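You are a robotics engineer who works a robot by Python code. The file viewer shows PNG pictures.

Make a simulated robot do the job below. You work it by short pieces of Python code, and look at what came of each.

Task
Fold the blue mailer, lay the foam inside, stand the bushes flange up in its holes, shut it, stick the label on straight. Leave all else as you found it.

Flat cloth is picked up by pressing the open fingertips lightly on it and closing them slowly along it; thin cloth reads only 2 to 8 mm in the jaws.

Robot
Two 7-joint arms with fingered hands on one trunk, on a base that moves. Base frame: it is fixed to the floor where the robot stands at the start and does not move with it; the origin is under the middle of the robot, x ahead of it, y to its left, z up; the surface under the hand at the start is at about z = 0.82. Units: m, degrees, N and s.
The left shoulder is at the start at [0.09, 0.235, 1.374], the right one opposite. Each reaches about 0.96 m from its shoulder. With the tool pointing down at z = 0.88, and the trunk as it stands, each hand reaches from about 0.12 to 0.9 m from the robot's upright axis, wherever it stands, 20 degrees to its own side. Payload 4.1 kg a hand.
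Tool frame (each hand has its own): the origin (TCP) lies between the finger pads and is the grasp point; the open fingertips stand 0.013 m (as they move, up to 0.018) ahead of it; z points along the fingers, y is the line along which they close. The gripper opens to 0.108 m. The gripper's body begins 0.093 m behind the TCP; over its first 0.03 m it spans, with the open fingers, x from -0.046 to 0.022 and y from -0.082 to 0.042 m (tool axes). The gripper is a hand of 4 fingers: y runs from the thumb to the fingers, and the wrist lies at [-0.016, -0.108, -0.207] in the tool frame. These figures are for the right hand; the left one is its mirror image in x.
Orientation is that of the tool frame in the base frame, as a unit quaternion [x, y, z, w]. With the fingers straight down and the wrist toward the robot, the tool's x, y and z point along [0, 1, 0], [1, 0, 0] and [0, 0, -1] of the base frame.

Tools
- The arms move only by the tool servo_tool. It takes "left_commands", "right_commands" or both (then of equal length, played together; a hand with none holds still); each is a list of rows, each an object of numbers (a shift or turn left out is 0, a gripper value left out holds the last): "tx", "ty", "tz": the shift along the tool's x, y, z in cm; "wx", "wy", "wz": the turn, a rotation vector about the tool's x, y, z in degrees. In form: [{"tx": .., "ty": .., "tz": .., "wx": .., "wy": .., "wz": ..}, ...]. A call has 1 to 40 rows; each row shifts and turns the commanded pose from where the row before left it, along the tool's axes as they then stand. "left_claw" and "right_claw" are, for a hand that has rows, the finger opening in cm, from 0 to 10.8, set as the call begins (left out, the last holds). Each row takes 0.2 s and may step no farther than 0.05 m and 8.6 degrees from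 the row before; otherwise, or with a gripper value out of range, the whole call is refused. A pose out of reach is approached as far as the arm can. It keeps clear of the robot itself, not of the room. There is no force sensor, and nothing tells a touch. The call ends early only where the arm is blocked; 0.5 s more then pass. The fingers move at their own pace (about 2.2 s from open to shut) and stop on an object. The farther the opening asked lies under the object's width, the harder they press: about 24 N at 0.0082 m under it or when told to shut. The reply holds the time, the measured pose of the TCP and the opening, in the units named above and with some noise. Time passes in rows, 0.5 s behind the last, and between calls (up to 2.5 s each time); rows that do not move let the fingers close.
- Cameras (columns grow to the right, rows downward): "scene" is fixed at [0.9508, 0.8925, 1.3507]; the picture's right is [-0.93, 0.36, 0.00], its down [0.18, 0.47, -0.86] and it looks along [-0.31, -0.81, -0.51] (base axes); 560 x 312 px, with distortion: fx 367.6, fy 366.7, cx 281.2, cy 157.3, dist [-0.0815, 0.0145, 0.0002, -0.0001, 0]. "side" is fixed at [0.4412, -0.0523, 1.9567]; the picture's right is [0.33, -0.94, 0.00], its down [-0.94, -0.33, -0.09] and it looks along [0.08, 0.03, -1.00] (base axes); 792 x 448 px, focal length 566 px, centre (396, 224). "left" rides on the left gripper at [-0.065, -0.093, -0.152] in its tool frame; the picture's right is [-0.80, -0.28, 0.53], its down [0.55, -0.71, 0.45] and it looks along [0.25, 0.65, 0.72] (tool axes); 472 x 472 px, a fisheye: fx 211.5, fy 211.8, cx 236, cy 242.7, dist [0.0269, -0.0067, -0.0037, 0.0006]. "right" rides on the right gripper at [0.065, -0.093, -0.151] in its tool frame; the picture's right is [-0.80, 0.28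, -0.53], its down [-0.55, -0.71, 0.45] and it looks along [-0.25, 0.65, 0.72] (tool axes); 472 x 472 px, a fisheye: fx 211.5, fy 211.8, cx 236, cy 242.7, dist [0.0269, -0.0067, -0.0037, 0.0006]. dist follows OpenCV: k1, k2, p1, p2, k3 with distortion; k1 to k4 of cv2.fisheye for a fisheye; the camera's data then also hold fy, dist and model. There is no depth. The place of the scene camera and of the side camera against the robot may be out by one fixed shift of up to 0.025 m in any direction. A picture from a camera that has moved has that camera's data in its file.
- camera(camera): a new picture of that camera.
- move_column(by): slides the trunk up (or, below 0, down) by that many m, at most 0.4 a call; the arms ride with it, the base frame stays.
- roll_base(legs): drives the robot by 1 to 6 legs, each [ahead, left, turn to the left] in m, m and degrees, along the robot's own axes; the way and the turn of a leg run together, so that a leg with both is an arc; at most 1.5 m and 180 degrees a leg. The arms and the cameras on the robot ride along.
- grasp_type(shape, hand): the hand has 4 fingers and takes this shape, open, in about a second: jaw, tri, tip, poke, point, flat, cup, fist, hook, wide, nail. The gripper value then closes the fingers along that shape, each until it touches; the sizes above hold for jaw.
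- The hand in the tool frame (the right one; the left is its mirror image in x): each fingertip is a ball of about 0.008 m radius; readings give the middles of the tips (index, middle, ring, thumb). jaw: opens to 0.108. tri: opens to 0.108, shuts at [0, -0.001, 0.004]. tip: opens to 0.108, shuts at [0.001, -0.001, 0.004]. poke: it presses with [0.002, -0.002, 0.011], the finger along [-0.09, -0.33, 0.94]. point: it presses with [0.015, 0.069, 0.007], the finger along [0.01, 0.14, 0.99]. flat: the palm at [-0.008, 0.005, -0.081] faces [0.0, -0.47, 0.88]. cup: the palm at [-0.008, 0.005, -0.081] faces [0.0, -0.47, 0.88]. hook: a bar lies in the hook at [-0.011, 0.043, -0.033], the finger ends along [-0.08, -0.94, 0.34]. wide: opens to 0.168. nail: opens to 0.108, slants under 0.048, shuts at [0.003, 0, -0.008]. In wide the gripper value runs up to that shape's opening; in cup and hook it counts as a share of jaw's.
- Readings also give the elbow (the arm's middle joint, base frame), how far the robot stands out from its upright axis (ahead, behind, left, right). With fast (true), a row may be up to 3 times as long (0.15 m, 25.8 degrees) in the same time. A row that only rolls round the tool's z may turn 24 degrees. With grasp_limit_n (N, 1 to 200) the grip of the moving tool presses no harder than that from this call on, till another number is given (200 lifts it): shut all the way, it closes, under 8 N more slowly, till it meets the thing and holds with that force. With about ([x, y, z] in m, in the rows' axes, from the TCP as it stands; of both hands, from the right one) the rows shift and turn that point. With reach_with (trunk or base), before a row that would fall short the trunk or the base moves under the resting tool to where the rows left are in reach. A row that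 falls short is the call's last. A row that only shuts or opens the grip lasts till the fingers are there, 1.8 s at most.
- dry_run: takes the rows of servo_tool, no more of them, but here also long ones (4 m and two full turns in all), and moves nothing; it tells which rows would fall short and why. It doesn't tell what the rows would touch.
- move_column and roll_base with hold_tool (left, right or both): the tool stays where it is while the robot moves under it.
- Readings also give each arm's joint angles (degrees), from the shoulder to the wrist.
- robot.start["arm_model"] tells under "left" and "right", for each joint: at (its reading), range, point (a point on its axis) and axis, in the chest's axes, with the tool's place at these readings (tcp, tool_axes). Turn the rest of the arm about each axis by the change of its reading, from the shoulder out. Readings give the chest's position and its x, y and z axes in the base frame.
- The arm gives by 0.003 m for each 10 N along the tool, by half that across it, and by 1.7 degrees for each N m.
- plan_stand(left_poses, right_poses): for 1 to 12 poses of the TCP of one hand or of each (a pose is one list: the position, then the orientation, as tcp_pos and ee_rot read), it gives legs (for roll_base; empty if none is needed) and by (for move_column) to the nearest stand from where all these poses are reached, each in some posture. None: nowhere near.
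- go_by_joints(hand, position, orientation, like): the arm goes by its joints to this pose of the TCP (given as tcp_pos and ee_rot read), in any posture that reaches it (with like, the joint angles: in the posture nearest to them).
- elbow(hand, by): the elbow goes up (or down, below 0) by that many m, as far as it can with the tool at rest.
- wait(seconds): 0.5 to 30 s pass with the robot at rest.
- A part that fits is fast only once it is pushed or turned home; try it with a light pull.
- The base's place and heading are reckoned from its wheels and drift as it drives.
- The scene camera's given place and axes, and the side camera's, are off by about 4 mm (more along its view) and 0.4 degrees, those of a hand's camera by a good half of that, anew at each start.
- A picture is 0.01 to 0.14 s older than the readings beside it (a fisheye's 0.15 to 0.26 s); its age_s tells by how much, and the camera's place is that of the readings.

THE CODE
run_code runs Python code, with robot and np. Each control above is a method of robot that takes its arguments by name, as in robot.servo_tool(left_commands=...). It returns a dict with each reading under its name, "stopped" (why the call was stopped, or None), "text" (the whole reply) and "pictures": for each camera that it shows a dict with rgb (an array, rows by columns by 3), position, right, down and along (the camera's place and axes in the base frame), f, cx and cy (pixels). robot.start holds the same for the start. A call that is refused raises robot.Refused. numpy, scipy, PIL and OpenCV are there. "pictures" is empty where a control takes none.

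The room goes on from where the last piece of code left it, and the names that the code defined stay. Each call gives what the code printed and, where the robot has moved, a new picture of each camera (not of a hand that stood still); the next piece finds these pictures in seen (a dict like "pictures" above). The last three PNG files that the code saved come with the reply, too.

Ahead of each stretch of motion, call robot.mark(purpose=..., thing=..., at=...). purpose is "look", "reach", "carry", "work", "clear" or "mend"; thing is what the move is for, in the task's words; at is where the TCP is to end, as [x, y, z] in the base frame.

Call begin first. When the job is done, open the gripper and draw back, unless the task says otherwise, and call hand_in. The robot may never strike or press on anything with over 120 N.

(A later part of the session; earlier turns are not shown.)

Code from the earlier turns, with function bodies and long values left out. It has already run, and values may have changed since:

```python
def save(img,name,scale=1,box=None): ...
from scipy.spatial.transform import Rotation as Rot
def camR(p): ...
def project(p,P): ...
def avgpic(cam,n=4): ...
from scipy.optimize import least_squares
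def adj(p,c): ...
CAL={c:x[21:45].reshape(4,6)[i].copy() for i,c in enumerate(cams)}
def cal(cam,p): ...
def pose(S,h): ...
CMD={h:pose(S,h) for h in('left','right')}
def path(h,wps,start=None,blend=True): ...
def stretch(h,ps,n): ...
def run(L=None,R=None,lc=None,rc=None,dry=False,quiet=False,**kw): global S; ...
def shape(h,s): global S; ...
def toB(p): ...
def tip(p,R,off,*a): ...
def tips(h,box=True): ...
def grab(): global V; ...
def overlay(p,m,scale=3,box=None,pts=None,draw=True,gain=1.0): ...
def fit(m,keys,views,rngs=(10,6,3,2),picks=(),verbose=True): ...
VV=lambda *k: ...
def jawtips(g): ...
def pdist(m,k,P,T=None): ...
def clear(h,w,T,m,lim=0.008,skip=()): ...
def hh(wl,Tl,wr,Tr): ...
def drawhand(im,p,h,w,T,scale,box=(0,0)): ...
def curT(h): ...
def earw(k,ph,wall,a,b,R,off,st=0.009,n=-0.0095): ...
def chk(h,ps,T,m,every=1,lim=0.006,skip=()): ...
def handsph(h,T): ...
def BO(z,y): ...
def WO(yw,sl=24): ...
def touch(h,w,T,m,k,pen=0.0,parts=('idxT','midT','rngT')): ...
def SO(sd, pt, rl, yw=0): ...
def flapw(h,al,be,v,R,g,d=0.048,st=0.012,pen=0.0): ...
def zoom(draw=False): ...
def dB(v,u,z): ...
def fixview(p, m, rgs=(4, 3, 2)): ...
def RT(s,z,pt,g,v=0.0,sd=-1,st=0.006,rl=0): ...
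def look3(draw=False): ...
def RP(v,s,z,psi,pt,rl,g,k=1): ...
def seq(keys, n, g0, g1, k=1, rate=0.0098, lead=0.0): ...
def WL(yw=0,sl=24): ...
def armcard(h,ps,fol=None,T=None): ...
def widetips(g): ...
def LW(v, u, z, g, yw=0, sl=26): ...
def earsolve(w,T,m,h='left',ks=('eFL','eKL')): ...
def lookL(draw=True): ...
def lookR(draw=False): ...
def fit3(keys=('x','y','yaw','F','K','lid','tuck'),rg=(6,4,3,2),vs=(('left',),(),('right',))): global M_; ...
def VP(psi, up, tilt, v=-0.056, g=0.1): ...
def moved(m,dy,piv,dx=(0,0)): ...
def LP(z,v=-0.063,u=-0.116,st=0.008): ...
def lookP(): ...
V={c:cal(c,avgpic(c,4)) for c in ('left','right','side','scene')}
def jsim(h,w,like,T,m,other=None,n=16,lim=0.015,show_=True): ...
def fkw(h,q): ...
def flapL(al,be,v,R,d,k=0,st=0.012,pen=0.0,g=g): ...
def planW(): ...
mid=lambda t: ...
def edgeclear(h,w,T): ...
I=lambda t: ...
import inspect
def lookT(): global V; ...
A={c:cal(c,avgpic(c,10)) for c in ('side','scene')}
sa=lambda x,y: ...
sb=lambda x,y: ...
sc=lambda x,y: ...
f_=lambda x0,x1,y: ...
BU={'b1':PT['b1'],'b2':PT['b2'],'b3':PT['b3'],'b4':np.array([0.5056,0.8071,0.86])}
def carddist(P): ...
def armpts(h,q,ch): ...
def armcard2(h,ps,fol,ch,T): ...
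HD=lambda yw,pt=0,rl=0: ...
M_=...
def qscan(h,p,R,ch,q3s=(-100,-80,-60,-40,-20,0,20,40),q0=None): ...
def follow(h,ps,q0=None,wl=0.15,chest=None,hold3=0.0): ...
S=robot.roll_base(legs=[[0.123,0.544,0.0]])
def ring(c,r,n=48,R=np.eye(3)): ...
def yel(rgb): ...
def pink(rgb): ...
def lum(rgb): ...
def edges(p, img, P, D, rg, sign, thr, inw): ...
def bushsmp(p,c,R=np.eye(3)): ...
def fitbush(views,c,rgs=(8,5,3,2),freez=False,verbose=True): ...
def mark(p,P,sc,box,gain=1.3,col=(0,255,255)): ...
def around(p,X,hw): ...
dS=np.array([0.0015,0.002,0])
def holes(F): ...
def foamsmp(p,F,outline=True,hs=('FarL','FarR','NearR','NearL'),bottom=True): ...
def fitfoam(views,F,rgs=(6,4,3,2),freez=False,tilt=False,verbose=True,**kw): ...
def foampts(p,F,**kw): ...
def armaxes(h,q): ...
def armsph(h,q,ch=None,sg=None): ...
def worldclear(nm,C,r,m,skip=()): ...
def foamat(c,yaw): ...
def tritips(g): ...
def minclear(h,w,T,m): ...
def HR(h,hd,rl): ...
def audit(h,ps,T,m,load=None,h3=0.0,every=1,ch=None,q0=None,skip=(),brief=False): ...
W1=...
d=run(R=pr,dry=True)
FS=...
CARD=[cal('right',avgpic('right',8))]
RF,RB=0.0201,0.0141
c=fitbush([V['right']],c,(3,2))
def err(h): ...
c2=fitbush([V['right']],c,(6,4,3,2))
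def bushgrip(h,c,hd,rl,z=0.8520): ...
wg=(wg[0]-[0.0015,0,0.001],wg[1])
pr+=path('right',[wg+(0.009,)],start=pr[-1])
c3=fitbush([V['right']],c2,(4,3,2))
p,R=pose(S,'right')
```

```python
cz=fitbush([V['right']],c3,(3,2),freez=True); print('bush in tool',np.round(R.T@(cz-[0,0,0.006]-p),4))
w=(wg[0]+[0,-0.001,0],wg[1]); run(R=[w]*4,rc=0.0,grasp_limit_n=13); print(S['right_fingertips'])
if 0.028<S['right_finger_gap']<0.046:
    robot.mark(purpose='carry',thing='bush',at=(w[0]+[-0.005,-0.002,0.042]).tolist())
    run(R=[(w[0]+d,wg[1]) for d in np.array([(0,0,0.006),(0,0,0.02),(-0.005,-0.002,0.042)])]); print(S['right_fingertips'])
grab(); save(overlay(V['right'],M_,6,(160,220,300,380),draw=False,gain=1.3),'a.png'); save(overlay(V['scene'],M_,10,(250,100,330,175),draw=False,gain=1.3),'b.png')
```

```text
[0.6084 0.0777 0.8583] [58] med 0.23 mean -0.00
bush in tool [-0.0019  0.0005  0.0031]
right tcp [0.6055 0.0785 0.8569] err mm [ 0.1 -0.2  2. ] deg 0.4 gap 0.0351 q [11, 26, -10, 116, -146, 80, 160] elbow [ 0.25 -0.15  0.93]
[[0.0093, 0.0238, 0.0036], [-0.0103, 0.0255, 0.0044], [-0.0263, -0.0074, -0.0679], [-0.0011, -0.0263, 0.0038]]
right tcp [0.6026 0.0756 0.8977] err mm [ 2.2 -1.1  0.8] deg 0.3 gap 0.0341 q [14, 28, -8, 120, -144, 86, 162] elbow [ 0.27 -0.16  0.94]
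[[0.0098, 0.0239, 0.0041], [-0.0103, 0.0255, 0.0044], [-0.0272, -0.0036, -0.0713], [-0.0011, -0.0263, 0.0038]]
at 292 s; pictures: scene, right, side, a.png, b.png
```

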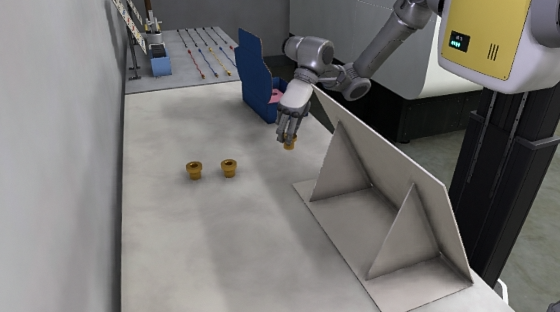

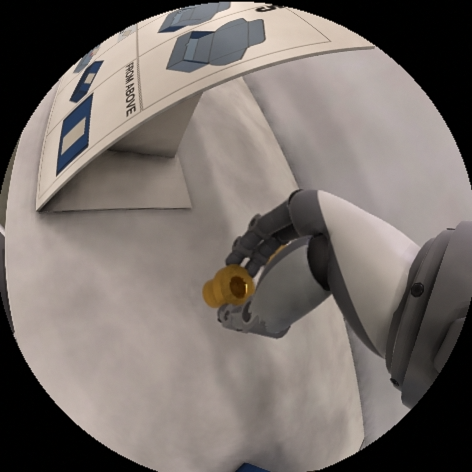

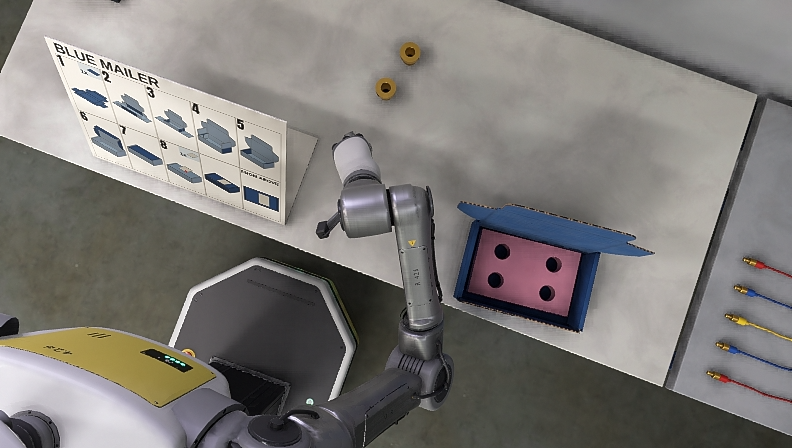

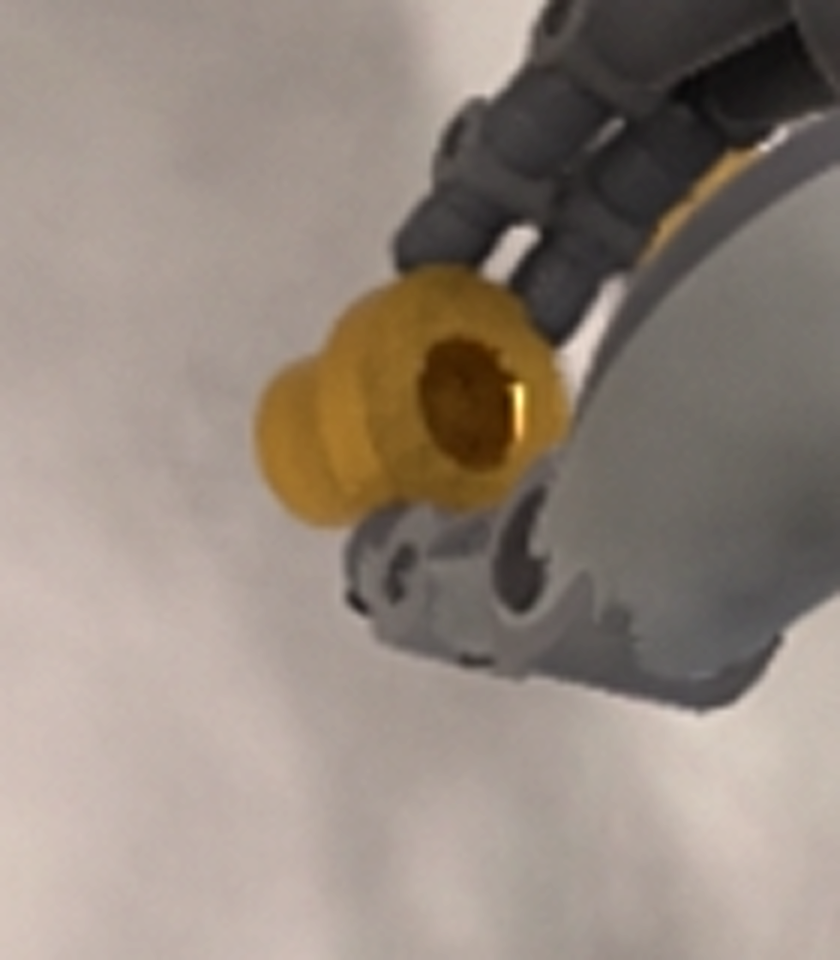

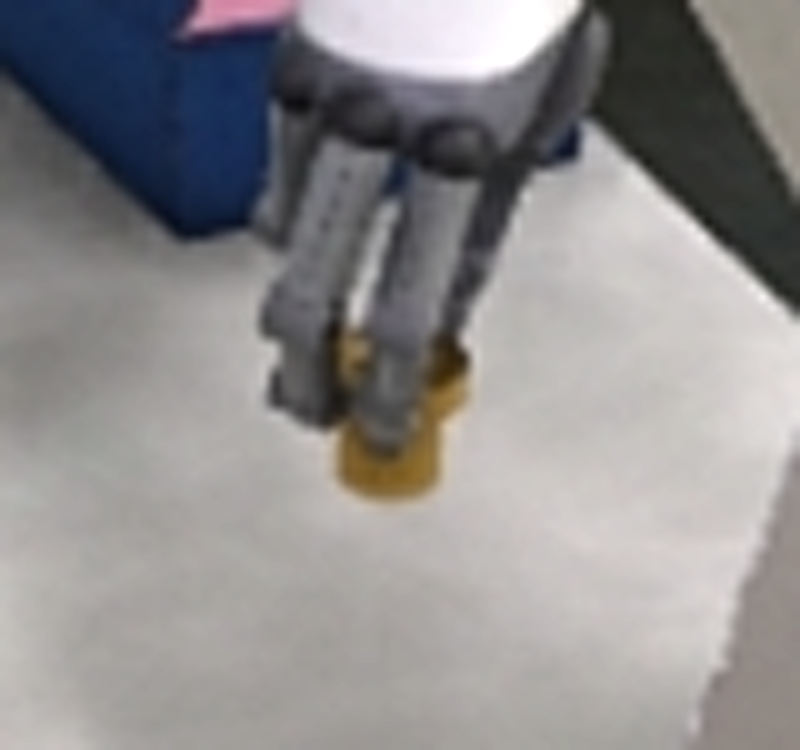

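```python
def fitbush6(p,c,R,rgs=(5,3,2),tilt=True,verbose=True):
    c=np.array(c,float); R=R.copy(); yl=yel(p['rgb'])
    for rg in rgs:
        P,D=bushsmp(p,c,R); ok,t,n=edges(p,yl,P,D,rg,1,0.3,c-R[:,2]*0.012); L=(P[ok]-c)@R; t=t[ok]; n=n[ok]
        up=lambda x:(c+x[:3]*1e-3,Rot.from_rotvec(np.radians([x[3]*tilt,x[4]*tilt,0])).as_matrix()@R)
        def rs(x):
            c2,R2=up(x); return np.concatenate([np.sum((project(p,c2+L@R2.T)-t)*n,1),x*0.03])
        s=least_squares(rs,np.zeros(5),loss='cauchy',f_scale=0.4); c,R=up(s.x)
    if verbose: print('bush',np.round(c,4),'axis',np.round(R[:,2],3),len(t),'med %.2f'%np.median(np.abs(s.fun)))
    return c,R
def camtool(h):
    pic=cal(h,avgpic(h,4)); return pic
p,R=pose(S,'right'); V['right']=camtool('right'); cb,Rb_=fitbush6(V['right'],p+R@np.array([-0.0019,0.0005,0.0031])+[0,0,0.006],np.eye(3)); cb0,_=fitbush6(V['right'],cb,np.eye(3),tilt=False)
print(np.round(R.T@(cb-p),4),np.round(R.T@(cb0-p),4)); top_t=R.T@(cb0-p)
HL=holes(FS); Rp=HR('right',99,11); wh=tip(HL['FarR']+[0,0,0.039+0.010],Rp,top_t)
W2=[(np.array([0.56,0.05,0.94]),HR('right',54,11),0.035),(np.array([0.485,-0.06,0.955]),HR('right',68,11),0.045),(np.array([0.485,-0.22,0.955]),HR('right',86,11),0.048),(wh[0]+[-0.012,0.015,0.04],Rp,0.04),wh+(0.016,)]
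pr=path('right',W2); LB_=top_t+np.array([[0,0,0.039]]); fo=audit('right',pr,tritips(0.036),M_,LB_,brief=True); d=run(R=pr,dry=True)
def meas(h,F,hole,c0,hs=('FarL','FarR','NearR','NearL'),show_=True):
    pic=camtool(h); V[h]=pic; p,R=pose(S,h)
    cb,Rb_=fitbush6(pic,p+R@c0,np.eye(3),tilt=False); cb2,Rb2=fitbush6(pic,cb,np.eye(3)); F2=fitfoam([pic],F,(8,6,4,3,2),freez=True,bottom=False,hs=hs)
    Hh=holes(F2)[hole]; print('hole',np.round(Hh,4),'bottom - hole (mm): upright fit',np.round((cb-[0,0,0.039]-Hh)*1e3,1),'free fit',np.round((cb2-Rb2[:,2]*0.039-Hh)*1e3,1),'top in tool',np.round(R.T@(cb-p),4))
    if show_: save(mark(pic,np.vstack([foampts(pic,F2,bottom=False),bushsmp(pic,cb2,Rb2)[0]]),4,(110,150,370,400),gain=1.5),'a.png'); save(overlay(pic,M_,10,around(pic,Hh+[0,0,0.015],45),gain=1.7,draw=False),'b.png')
    return cb,cb2,Rb2,F2,Hh
if 'every row' in d['text']:
    robot.mark(purpose='carry',thing='bush',at=wh[0].tolist())
    run(R=pr); cb,cb2,Rb2,F2,Hh=meas('right',FS,'FarR',top_t,hs=('FarL','NearR','NearL')); V['side']=cal('side',avgpic('side',3)); save(overlay(V['side'],M_,5,(430,190,680,375),gain=1.3,draw=False),'c.png')
```

```text
bush [0.6084 0.0769 0.8995] axis [0.023 0.067 0.997] 49 med 0.14
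bush [0.607  0.0749 0.9004] axis [0. 0. 1.] 45 med 0.18
[-0.0031  0.0052 -0.0012] [-0.0039  0.0028 -0.002 ]
15 rows; end [15, 68, -11, 53, -73, 96, 50] q5 -136 q6 86 99 q7 50 157 step 12 err 0.0 [(42, 'tuck:wr', 14), (20, 'lid:palm', 14), (26, 'tL:load', 7)]
every row is in reach
right fingertips at the last pose, as now bent (base frame): [[0.539, -0.326, 0.895], [0.558, -0.322, 0.899], [0.565, -0.35, 0.976], [0.558, -0.373, 0.899]]
right tcp [ 0.5522 -0.3486  0.9011] err mm [ 0.3 -0.9  0.8] deg 0.2 gap 0.0336 q [13, 65, -2, 55, -80, 100, 52] elbow [ 0.24 -0.33  1.11]
bush [ 0.5522 -0.3481  0.9045] axis [0. 0. 1.] 41 med 0.23
bush [ 0.5542 -0.3377  0.8987] axis [-0.022  0.292  0.956] 47 med 0.40
[ 0.5146 -0.2969  0.8596] yaw 5.42 up [0. 0. 1.] 98 med 0.62 mean 0.26
hole [ 0.5482 -0.3459  0.8596] bottom - hole (mm): upright fit [ 4.  -2.2  5.9] free fit [ 6.8 -3.2  1.8] top in tool [-0.0007  0.0005 -0.0033]
at 296 s; pictures: scene, right, side, a.png, b.png, c.png
```

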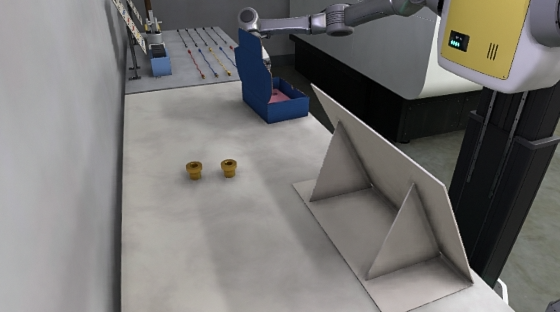

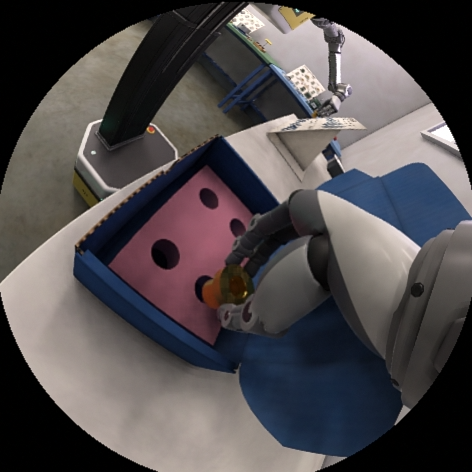

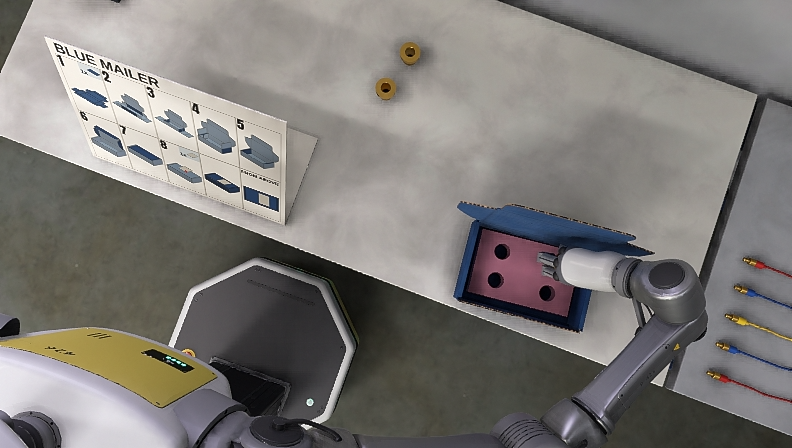

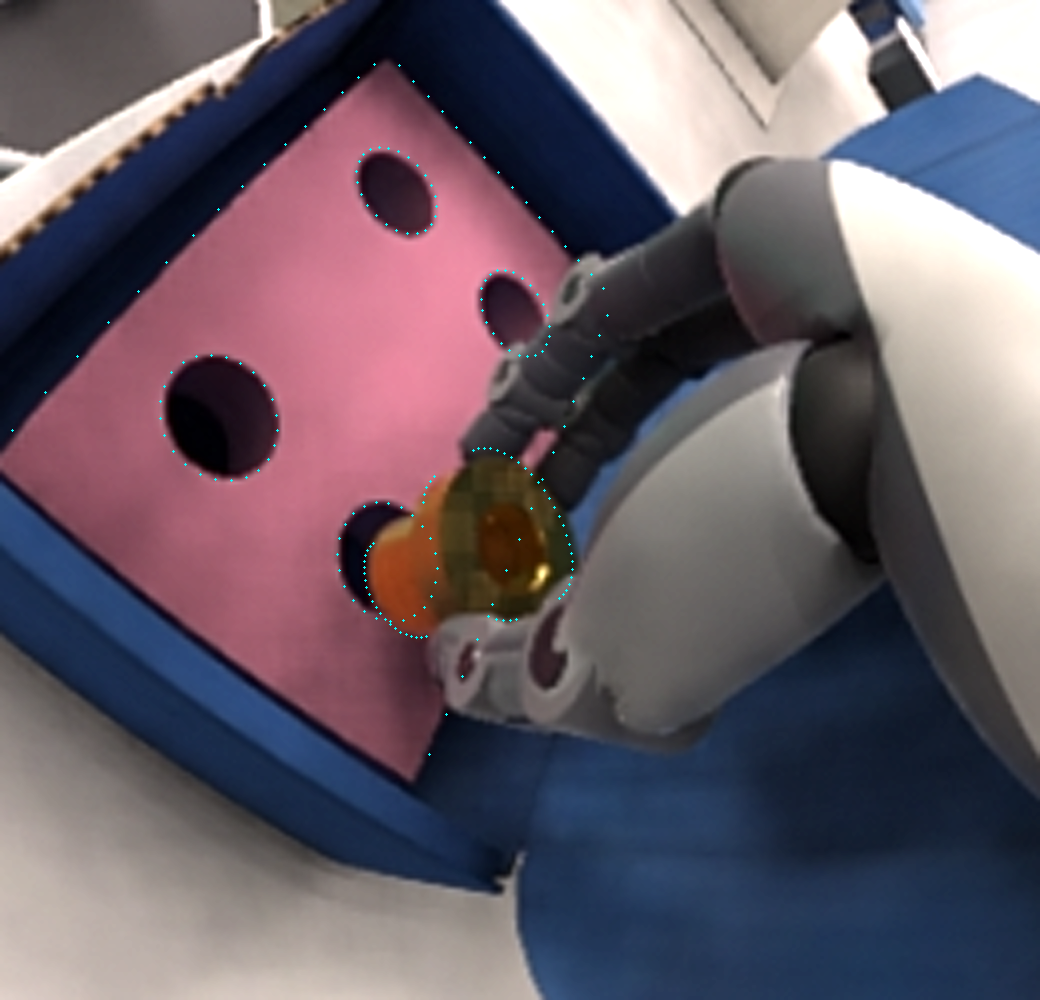

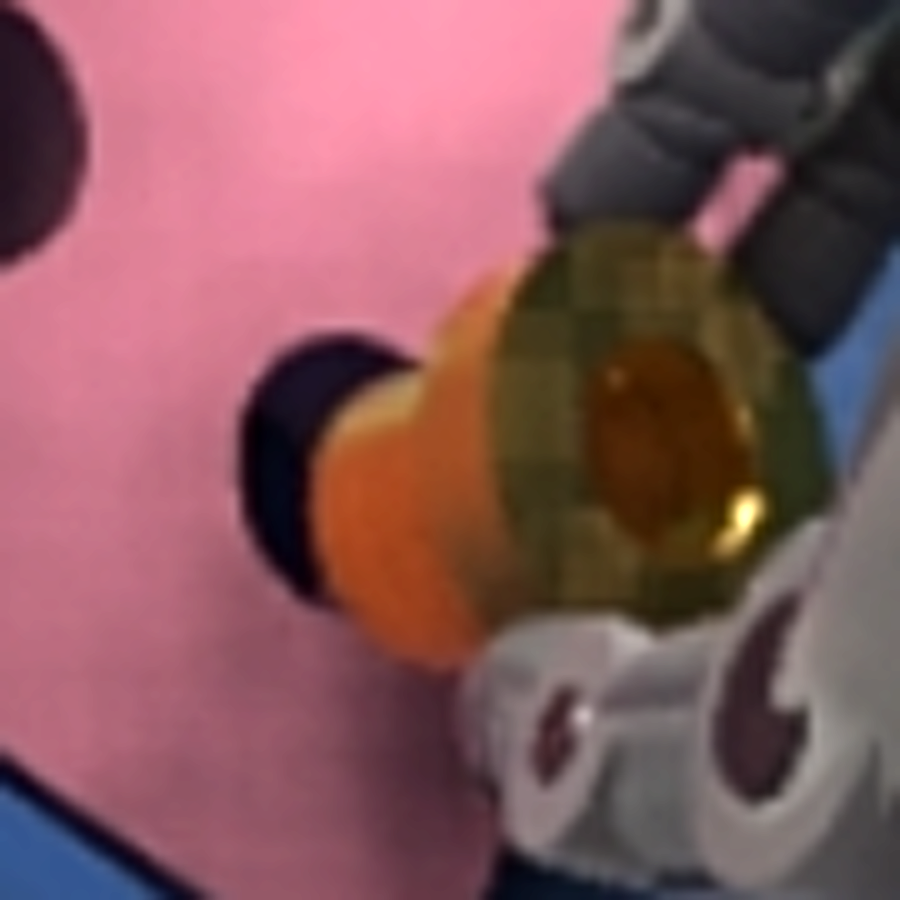

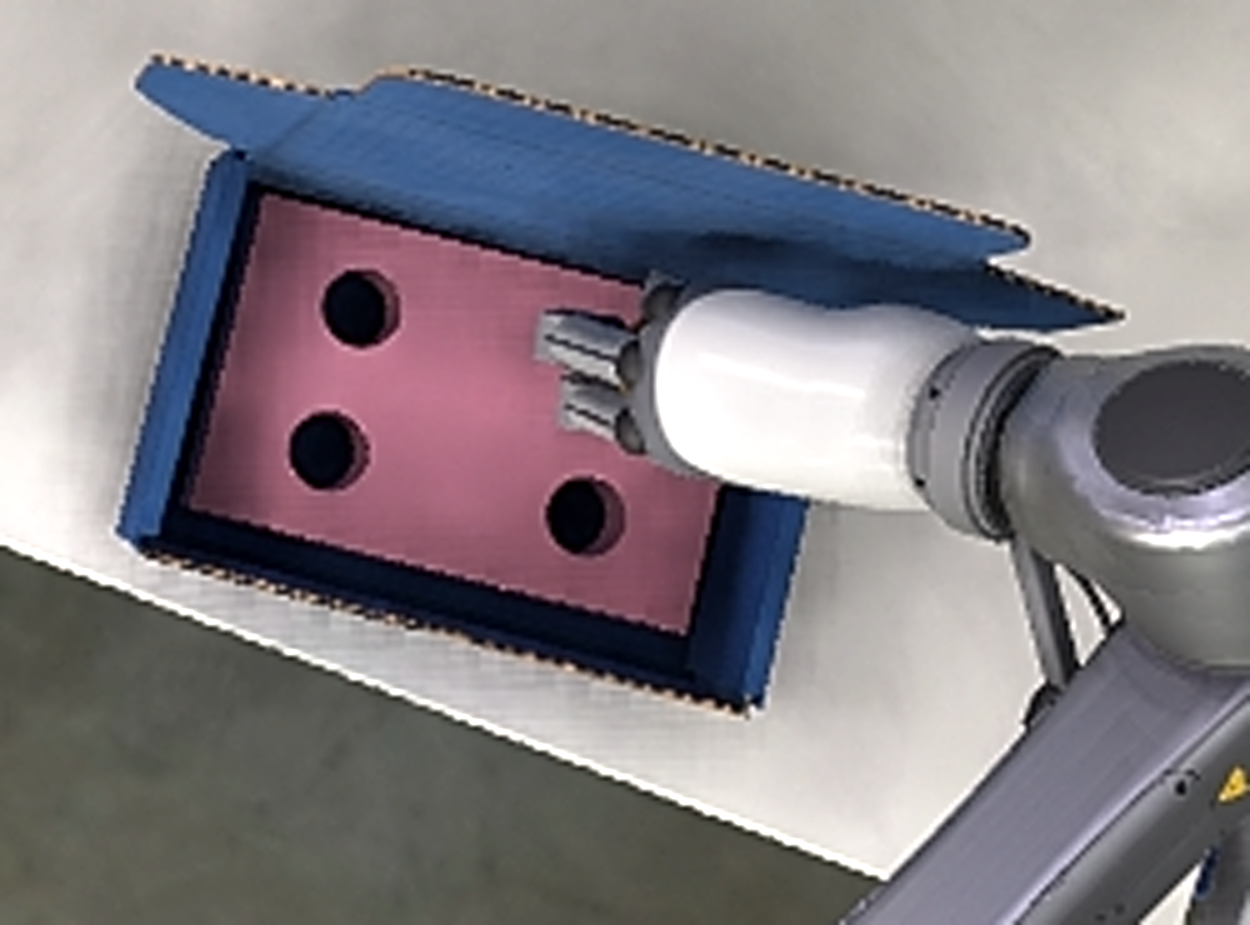

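```python
def lum(rgb): return np.sqrt(rgb[...,0].astype(float)+4)/8
def yel(rgb):
    a=rgb.astype(float); return np.clip(((a[...,0]+a[...,1])/2-a[...,2])/((a[...,0]+a[...,1])/2+10)/0.6,0,1)
RH=0.0154
def toolof(h,pic,ref):
    # tool pose that goes with a picture; ref=(camera position, axes) in the tool frame
    Ac=np.array([pic['right'],pic['down'],pic['along']]).T; R=Ac@ref[1].T; return np.array(pic['position'])-R@ref[0],R
def camref(h):
    a=[];b=[]
    for i in range(6):
        pic=cal(h,robot.camera(camera=h)['pictures'][h]); p,R=pose(S,h); a.append(R.T@(pic['position']-p)); b.append(R.T@np.array([pic['right'],pic['down'],pic['along']]).T)
    return np.mean(a,0),Rot.from_matrix(b).mean().as_matrix(),np.std(a,0)
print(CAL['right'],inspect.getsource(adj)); ref=camref('right'); print(np.round(ref[0],4),np.round(ref[1].T,3),ref[2])
pic=V['right']; p,R=pose(S,'right')
for kw in (dict(outline=False),dict(outline=False,hs=('FarL','NearR','NearL')),dict(bottom=False)):
    F2=fitfoam([pic],F2,(3,2),freez=True,**kw); print('   hole',np.round(holes(F2)['FarR'],4))
F2=fitfoam([pic],F2,(3,2),freez=True,outline=False); F2t=fitfoam([pic],F2,(3,2),freez=True,tilt=True,outline=False); print(np.round(holes(F2t)['FarR'],4))
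cb,_=fitbush6(pic,cb,np.eye(3),tilt=False); cb2,Rb2=fitbush6(pic,cb,np.eye(3)); print(np.round(R.T@(cb-p),4),np.round(R.T@(cb2-p),4),S['right_fingertips'])
save(mark(pic,np.vstack([foampts(pic,F2,outline=False),bushsmp(pic,cb)[0]]),10,around(pic,Hh+[0,0,0.015],45),gain=1.5),'a.png')
```

```text
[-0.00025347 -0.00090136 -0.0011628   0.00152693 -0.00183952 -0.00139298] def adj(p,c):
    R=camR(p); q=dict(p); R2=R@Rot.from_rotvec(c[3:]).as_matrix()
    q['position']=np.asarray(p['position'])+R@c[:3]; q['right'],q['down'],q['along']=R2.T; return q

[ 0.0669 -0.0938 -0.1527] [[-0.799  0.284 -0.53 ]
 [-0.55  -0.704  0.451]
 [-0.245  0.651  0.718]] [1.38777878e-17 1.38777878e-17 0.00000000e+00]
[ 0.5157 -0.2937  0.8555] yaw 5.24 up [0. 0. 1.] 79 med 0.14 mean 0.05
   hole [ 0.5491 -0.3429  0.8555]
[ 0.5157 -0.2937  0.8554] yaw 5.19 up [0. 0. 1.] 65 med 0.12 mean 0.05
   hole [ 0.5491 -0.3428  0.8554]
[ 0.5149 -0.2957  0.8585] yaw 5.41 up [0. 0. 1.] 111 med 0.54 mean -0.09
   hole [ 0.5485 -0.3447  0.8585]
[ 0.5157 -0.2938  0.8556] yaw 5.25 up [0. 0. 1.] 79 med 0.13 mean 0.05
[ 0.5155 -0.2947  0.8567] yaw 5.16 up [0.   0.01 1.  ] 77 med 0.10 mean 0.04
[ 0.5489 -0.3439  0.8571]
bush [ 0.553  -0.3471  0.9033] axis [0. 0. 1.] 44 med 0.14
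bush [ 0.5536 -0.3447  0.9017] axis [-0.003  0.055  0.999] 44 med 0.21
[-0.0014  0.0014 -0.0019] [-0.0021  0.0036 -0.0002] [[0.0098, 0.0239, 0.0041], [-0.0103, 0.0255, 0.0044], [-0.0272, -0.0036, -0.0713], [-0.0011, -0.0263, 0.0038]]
at 296 s; pictures: a.png
```

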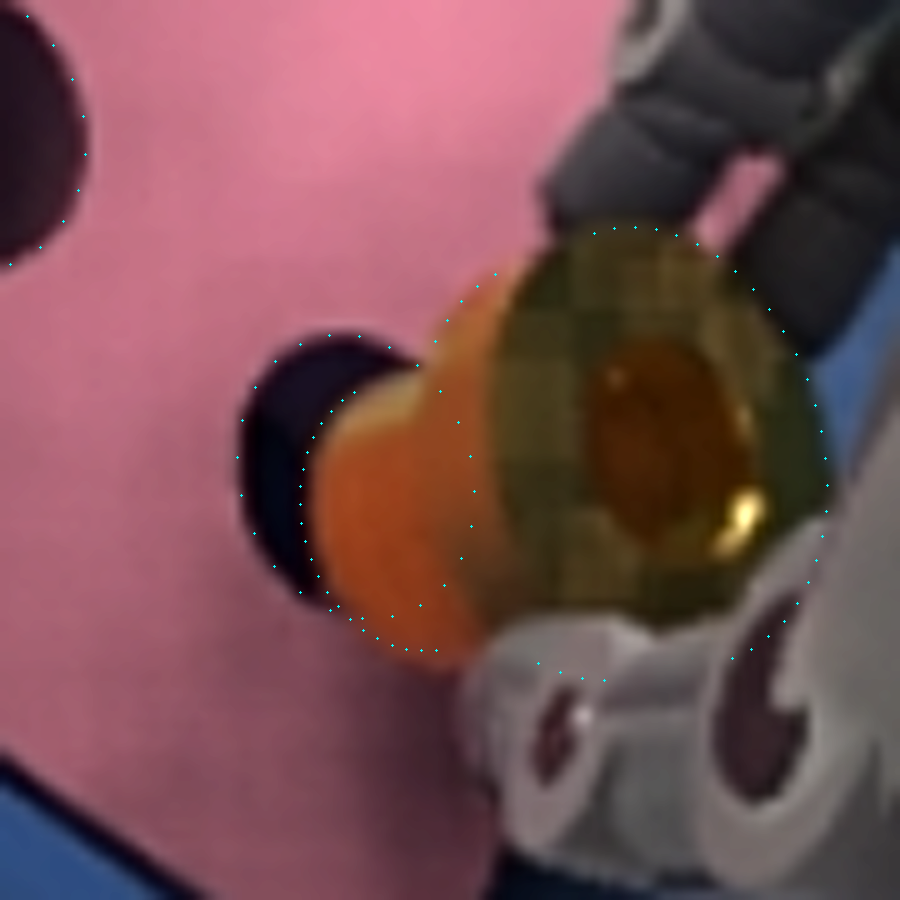

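```python
def fitpicks(h,pic,box,sc,picks,c0,prior=True):
    p,R=pose(S,h); T=np.array(S[h+'_fingertips']); mid=np.array([(T[0,0]+T[1,0])/2,((T[0,1]+T[1,1])/2+T[3,1])/2+0.0008])
    def up(x): return c0+x[:3]*1e-3,Rot.from_rotvec(np.radians([x[3],x[4],0])).as_matrix()
    def rs(x):
        c,Rb=up(x); o=[]
        for (dz,r),pts in picks.items():
            U=project(pic,ring(c+Rb[:,2]*dz,r,360,Rb)[0]); q=(np.array(pts)+.5)/sc-.5+box[:2]; D=np.linalg.norm(q[:,None]-U[None],axis=2); j=D.argmin(1)
            t=U[(j+1)%360]-U[j-1]; t/=np.linalg.norm(t,axis=1)[:,None]; dd=q-U[j]; o.append(t[:,0]*dd[:,1]-t[:,1]*dd[:,0])
        g_=R.T@(c-Rb[:,2]*0.006-p); o.append((g_[:2]-mid)*1e3*0.4*prior); o.append(x[3:]*0.02)
        return np.concatenate(o)
    s=least_squares(rs,np.zeros(5),diff_step=None); c,Rb=up(s.x); print('top',np.round(c,4),'axis',np.round(Rb[:,2],3),'bottom',np.round(c-Rb[:,2]*0.039,4),'grip in tool',np.round(R.T@(c-Rb[:,2]*0.006-p),4),'rms %.2f'%np.sqrt(np.mean(s.fun**2))); return c,Rb
bx=around(pic,Hh+[0,0,0.015],45)
pk={(0,RF):[(492,410),(500,500),(520,300),(560,240),(630,215),(700,238),(770,300),(815,390),(835,470)],(-0.039,RB):[(400,372),(350,400),(318,450),(310,510),(325,580),(360,630),(410,662),(450,668)],(-0.0115,RF):[(425,365),(445,320),(490,272)]}
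c5,R5=fitpicks('right',pic,bx,10,pk,cb); fitpicks('right',pic,bx,10,pk,cb,prior=False); Hh=holes(F2)['FarR']; print(Hh)
```

```text
top [ 0.5514 -0.3491  0.9062] axis [-0.037 -0.011  0.999] bottom [ 0.5528 -0.3487  0.8672] grip in tool [ 0.0008 -0.0003  0.0007] rms 0.51
top [ 0.5512 -0.3494  0.9066] axis [-0.036 -0.013  0.999] bottom [ 0.5526 -0.3489  0.8676] grip in tool [ 0.001  -0.0006  0.0003] rms 0.50
[ 0.54914272 -0.34291628  0.85559165]
at 296 s; pictures: none, as the robot has not moved
```

```python
w=(CMD['right'][0]+[-0.0037,0.0050,-0.009],CMD['right'][1]); p0=pose(S,'right')[0]
robot.mark(purpose='carry',thing='bush',at=(w[0]-[0,0,0.022]).tolist())
run(R=[(CMD['right'][0]+[-0.003,0.004,-0.003],w[1]),w]); pic=camtool('right'); p1=pose(S,'right')[0]; print(p1-p0)
F0=dict(F2); F2=fitfoam([pic],F0,(5,3,2),freez=True,outline=False,hs=('FarL','NearR','NearL')); Hh=holes(F2)['FarR']; bot=c5-R5[:,2]*0.039+p1-p0; print('bottom-hole',np.round((bot-Hh)*1e3,1))
save(mark(pic,np.vstack([foampts(pic,F2,outline=False),bushsmp(pic,c5+p1-p0,R5)[0]]),10,around(pic,Hh+[0,0,0.015],45),gain=1.5),'a.png')
```

```text
right tcp [ 0.5477 -0.3441  0.8919] err mm [-0.5 -1.4  0.6] deg 0.2 gap 0.0335 q [12, 64, -2, 56, -80, 98, 52] elbow [ 0.23 -0.33  1.11]
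[-0.0045  0.0045 -0.0092]
[ 0.5172 -0.2918  0.8531] yaw 5.26 up [0. 0. 1.] 61 med 0.11 mean 0.04
bottom-hole [-2.3 -3.2  4.9]
at 297 s; pictures: scene, right, side, a.png
```

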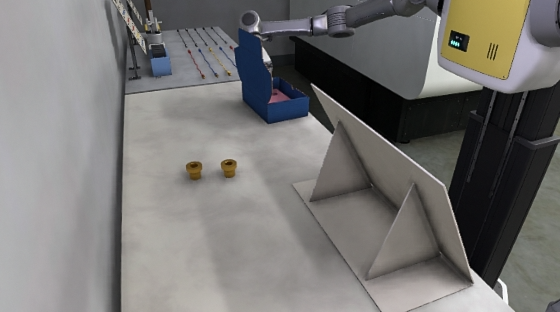

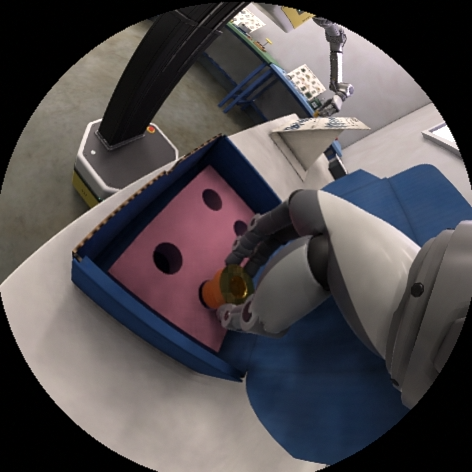

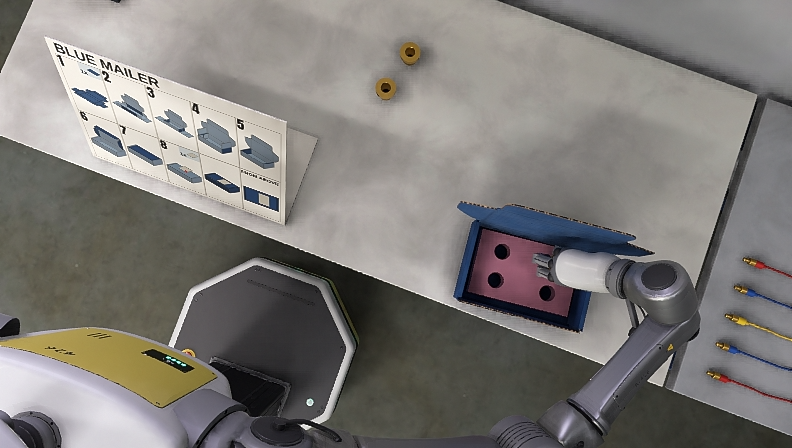

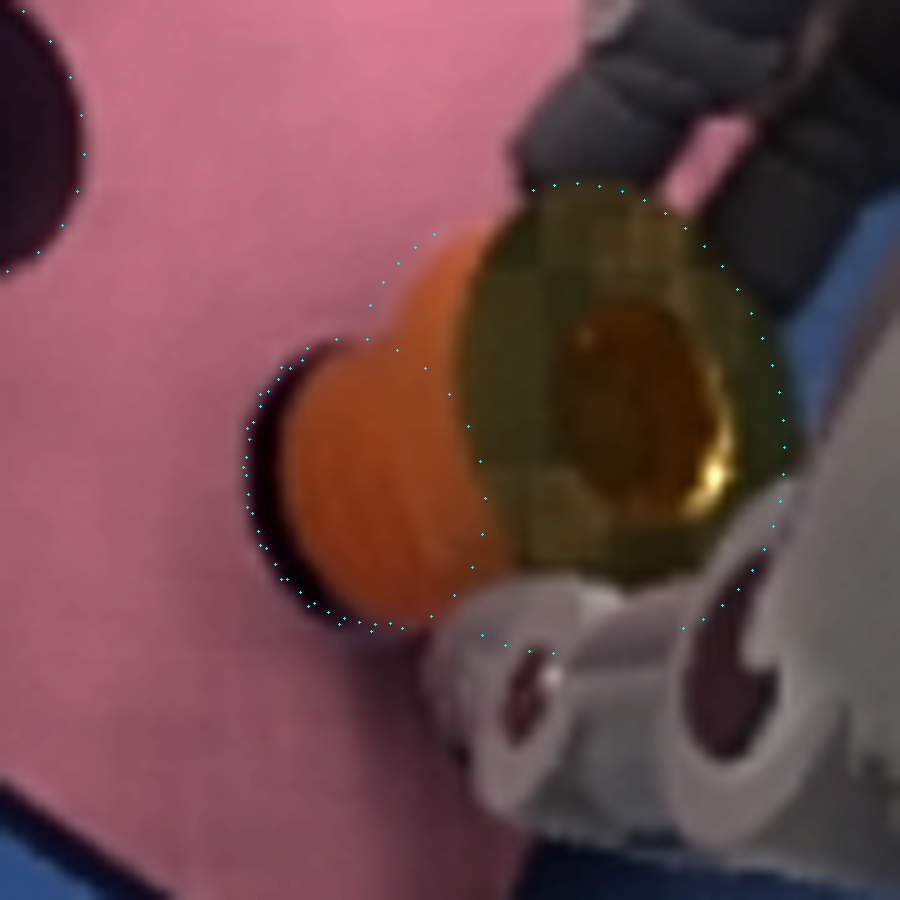

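```python
def tocam(pic,c,Rb): Ac=camR(pic); return Ac.T@(c-pic['position']),Ac.T@Rb
def fromcam(pic,b): Ac=camR(pic); return pic['position']+Ac@b[0],Ac@b[1]
bc=tocam(V['right'],c5,R5)
def rel(h,bc,F,hole,hs,pic=None):
    pic=pic or camtool(h); c,Rb=fromcam(pic,bc); F2=fitfoam([pic],F,(6,4,3,2),freez=True,outline=False,hs=hs); Hh=holes(F2)[hole]; e=c-Rb[:,2]*0.039-Hh
    print('bottom-hole mm',np.round(e*1e3,1),'axis',np.round(Rb[:,2],3)); save(mark(pic,np.vstack([foampts(pic,F2,outline=False),bushsmp(pic,c,Rb)[0]]),10,around(pic,Hh+[0,0,0.015],45),gain=1.5),'a.png'); return e,F2
e,F2=rel('right',bc,F2,'FarR',('FarL','NearR','NearL'),pic)
```

```text
[ 0.5172 -0.2919  0.8531] yaw 5.26 up [0. 0. 1.] 61 med 0.13 mean 0.04
bottom-hole mm [ 0.1 -0.5  4.7] axis [-0.037 -0.008  0.999]
at 297 s; pictures: a.png
```

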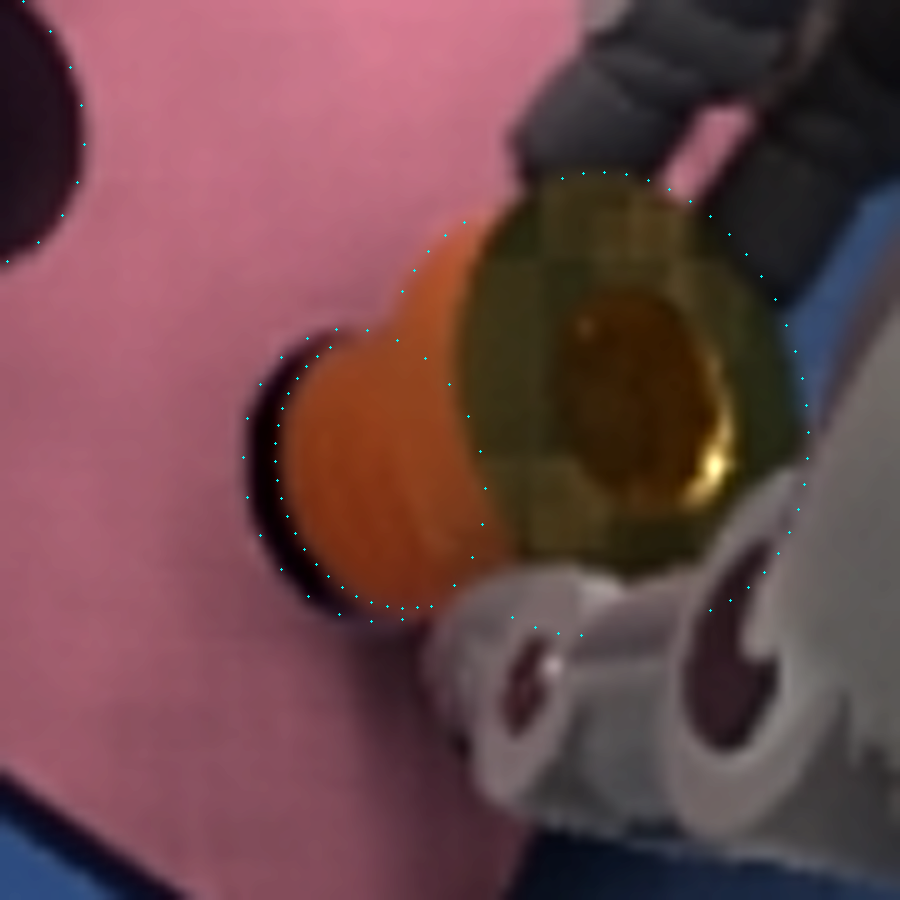

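```python
def insert(h,e,depth=0.0235,lat=True):
    p,R=CMD[h]; p0=pose(S,h)[0]; d=np.array([-e[0]*lat,-e[1]*lat,0]); tot=e[2]+depth
    ps=[(p+d+[0,0,-min(0.003,max(e[2]-0.002,0))],R)] if np.linalg.norm(d)>0.001 else []
    ps+=[(p+d+[0,0,-z],R) for z in np.linspace(0,tot,6)[1:]]
    robot.mark(purpose='carry',thing='bush',at=ps[-1][0].tolist()); run(**{h[0].upper():ps}); dz=pose(S,h)[0][2]-p0[2]+tot; print('short by mm',round(dz*1e3,1)); return dz
def letgo(h,g=4.7,up=((0,0,0.004),(0,0,0.014),(-0.002,0,0.032),(-0.008,0.004,0.055))):
    p,R=CMD[h]; k=h[0].upper(); robot.mark(purpose='clear',thing='bush',at=(p+up[-1]).tolist())
    run(**{k:[(p,R)]*2+[(p+np.array(u),R) for u in up],k.lower()+'c':g},grasp_limit_n=200)
dz=insert('right',e)
if dz<0.005: letgo('right')
grab(); save(overlay(V['right'],M_,4,(110,170,330,400),gain=1.6,draw=False),'a.png'); save(overlay(V['side'],M_,5,(430,190,680,375),gain=1.3,draw=False),'b.png')
```

```text
right tcp [ 0.5485 -0.3416  0.8683] err mm [0.3 0.6 5.2] deg 0.1 gap 0.0344 q [12, 63, -3, 53, -81, 97, 49] elbow [ 0.24 -0.32  1.1 ]
short by mm 4.6
right tcp [ 0.5405 -0.3381  0.9203] err mm [0.3 0.1 2.2] deg 0.4 gap 0.0469 q [9, 67, 0, 61, -78, 99, 55] elbow [ 0.22 -0.34  1.12]
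at 301 s; pictures: scene, right, side, a.png, b.png
```

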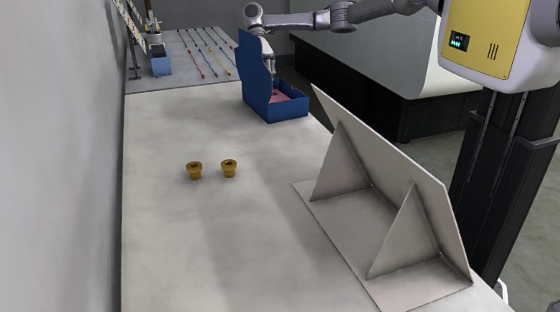

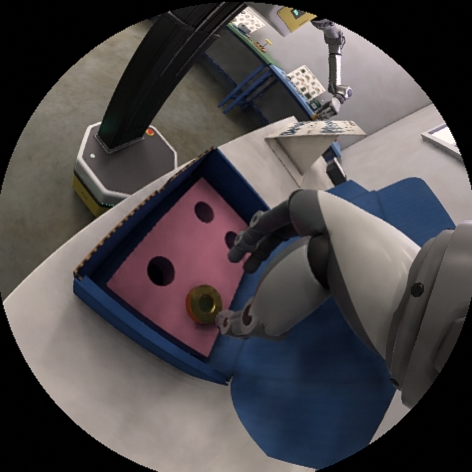

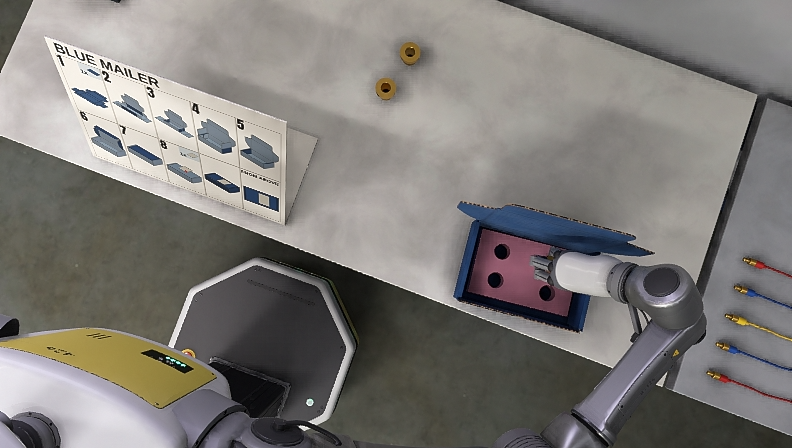

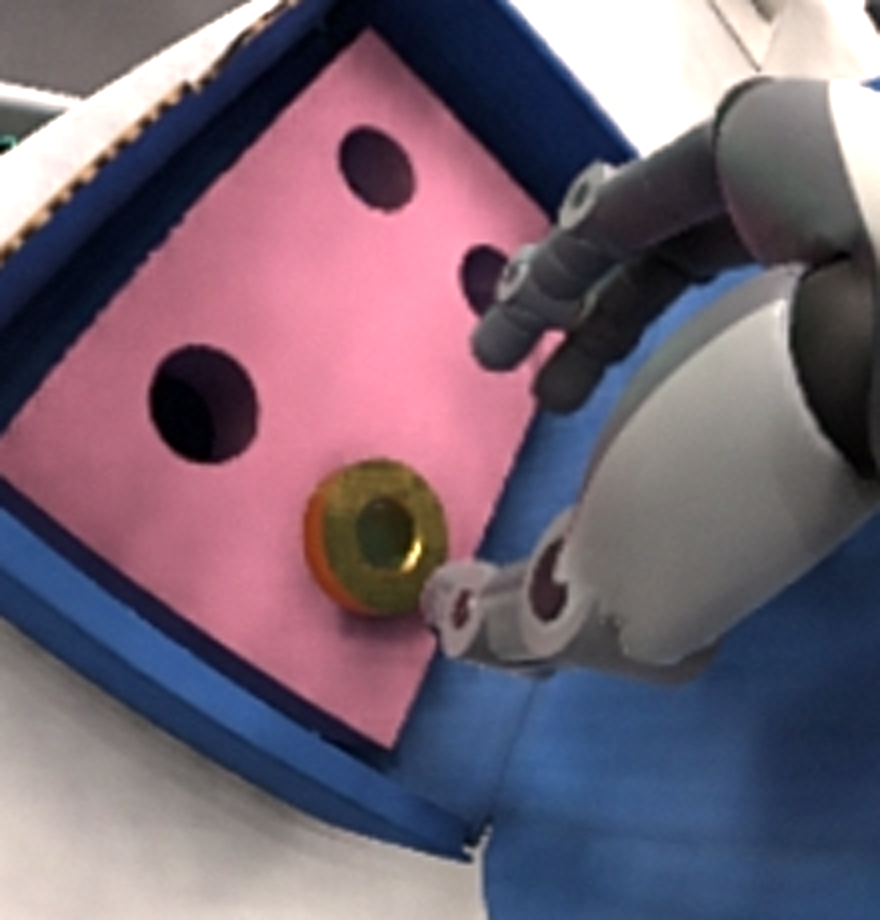

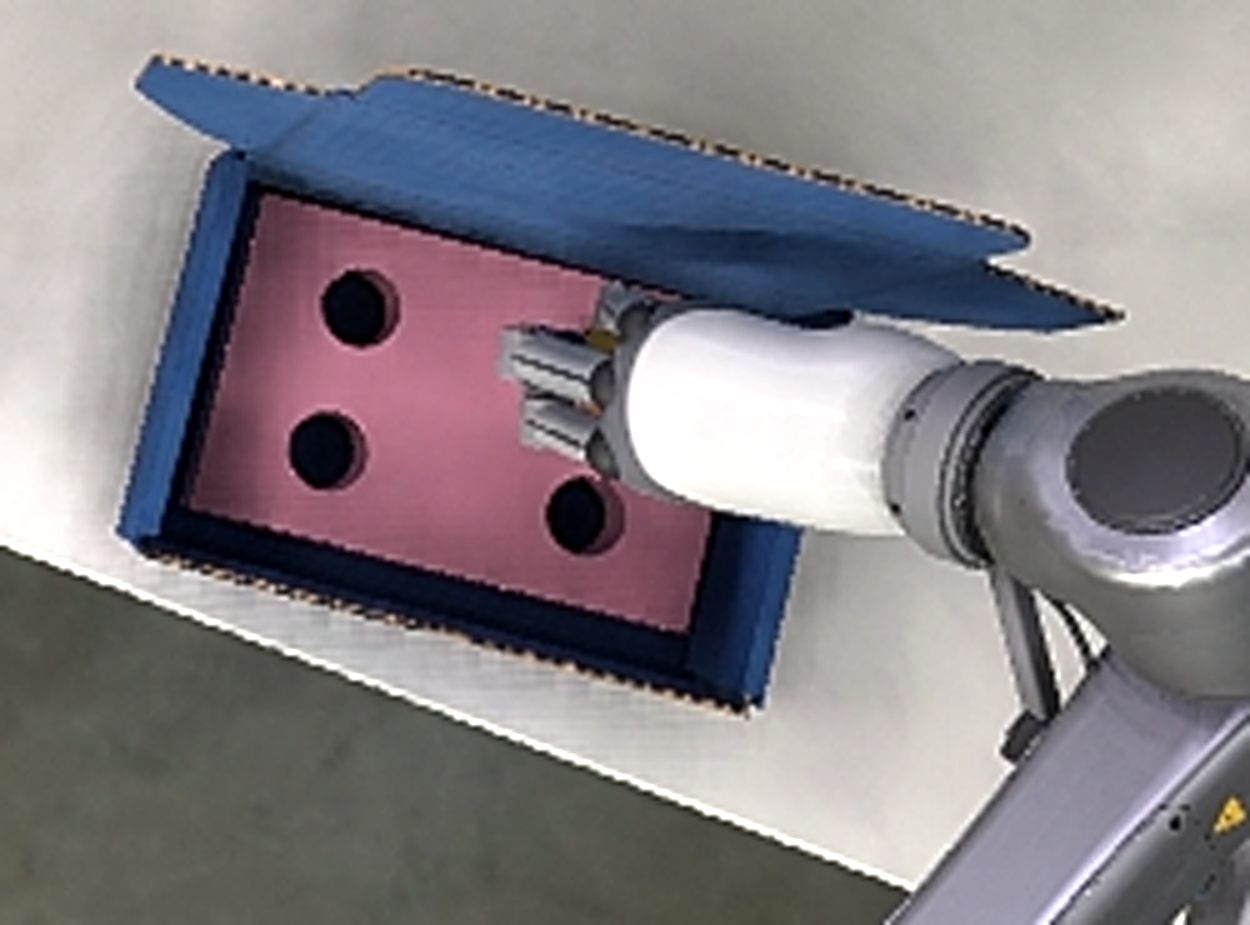

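```python
def topick(c,hd,rl,mid=(0.56,0.06),hmid=52):
    wg=bushgrip('right',c,hd,rl,0.853)
    return wg,path('right',[(np.array([0.49,-0.25,0.95]),HR('right',88,rl),0.04),(np.array([0.475,-0.09,0.955]),HR('right',68,rl),0.048),(np.array([mid[0],mid[1],0.945]),HR('right',hmid,rl),0.048),(wg[0]+[-0.06,0.012,0.07],HR('right',hd+4,rl),0.048),(wg[0]+[-0.003,0,0.033],wg[1],0.035)])
for k in('b2','b3'):
    for hd,rl in((22,10),(28,10),(28,14),(34,14),(16,6)):
        wg,pr=topick(BU[k],hd,rl); print(k,hd,rl,end=' '); fo=audit('right',pr+[wg],tritips(0.065),M_,brief=True)
```

```text
b2 22 10 17 rows; end [31, 17, -7, 85, -161, 75, 169] q5 -161 q6 64 93 q7 64 169 step 15 err 1.8 [(38, 'dL:fa', 16), (24, 'card:cam', 13)]
b2 28 10 17 rows; end [31, 18, -7, 84, -156, 73, 163] q5 -156 q6 64 93 q7 64 169 step 15 err 0.0 [(29, 'dL:fa', 16), (38, 'card:cam', 13)]
b2 28 14 17 rows; end [31, 17, -8, 86, -161, 74, 164] q5 -161 q6 63 93 q7 63 167 step 15 err 0.1 [(40, 'oL:elbow', 12), (29, 'card:cam', 13)]
b2 34 14 17 rows; end [31, 20, -10, 84, -154, 72, 158] q5 -154 q6 63 93 q7 63 163 step 15 err 0.1 [(26, 'dL:fa', 16), (44, 'card:cam', 13)]
b2 16 6 17 rows; end [31, 14, -1, 84, -161, 76, 169] q5 -161 q6 64 94 q7 65 169 step 15 err 10.7 [(35, 'dL:fa', 16), (21, 'card:cam', 13)]
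b3 22 10 18 rows; end [43, 19, -8, 62, -156, 64, 165] q5 -157 q6 64 93 q7 64 167 step 16 err 0.1 [(20, 'dL:fa', 17), (44, 'iL:idxT', 2)]
b3 28 10 18 rows; end [44, 21, -10, 60, -150, 62, 158] q5 -150 q6 62 93 q7 64 166 step 16 err 0.1 [(14, 'dL:fa', 17), (44, 'tL:idxT', 2)]
b3 28 14 18 rows; end [43, 20, -10, 62, -154, 62, 159] q5 -155 q6 62 92 q7 64 163 step 16 err 0.1 [(18, 'dL:fa', 17), (44, 'tL:idxT', 2)]
b3 34 14 18 rows; end [44, 21, -12, 60, -148, 61, 152] q5 -148 q6 61 92 q7 64 163 step 16 err 0.1 [(16, 'dL:fa', 17), (44, 'iL:idxT', 2)]
b3 16 6 18 rows; end [43, 16, -2, 62, -161, 66, 168] q5 -161 q6 64 94 q7 65 169 step 15 err 0.0 [(28, 'dL:fa', 17), (43, 'lid:palm', 0)]
at 301 s; pictures: none, as the robot has not moved
```

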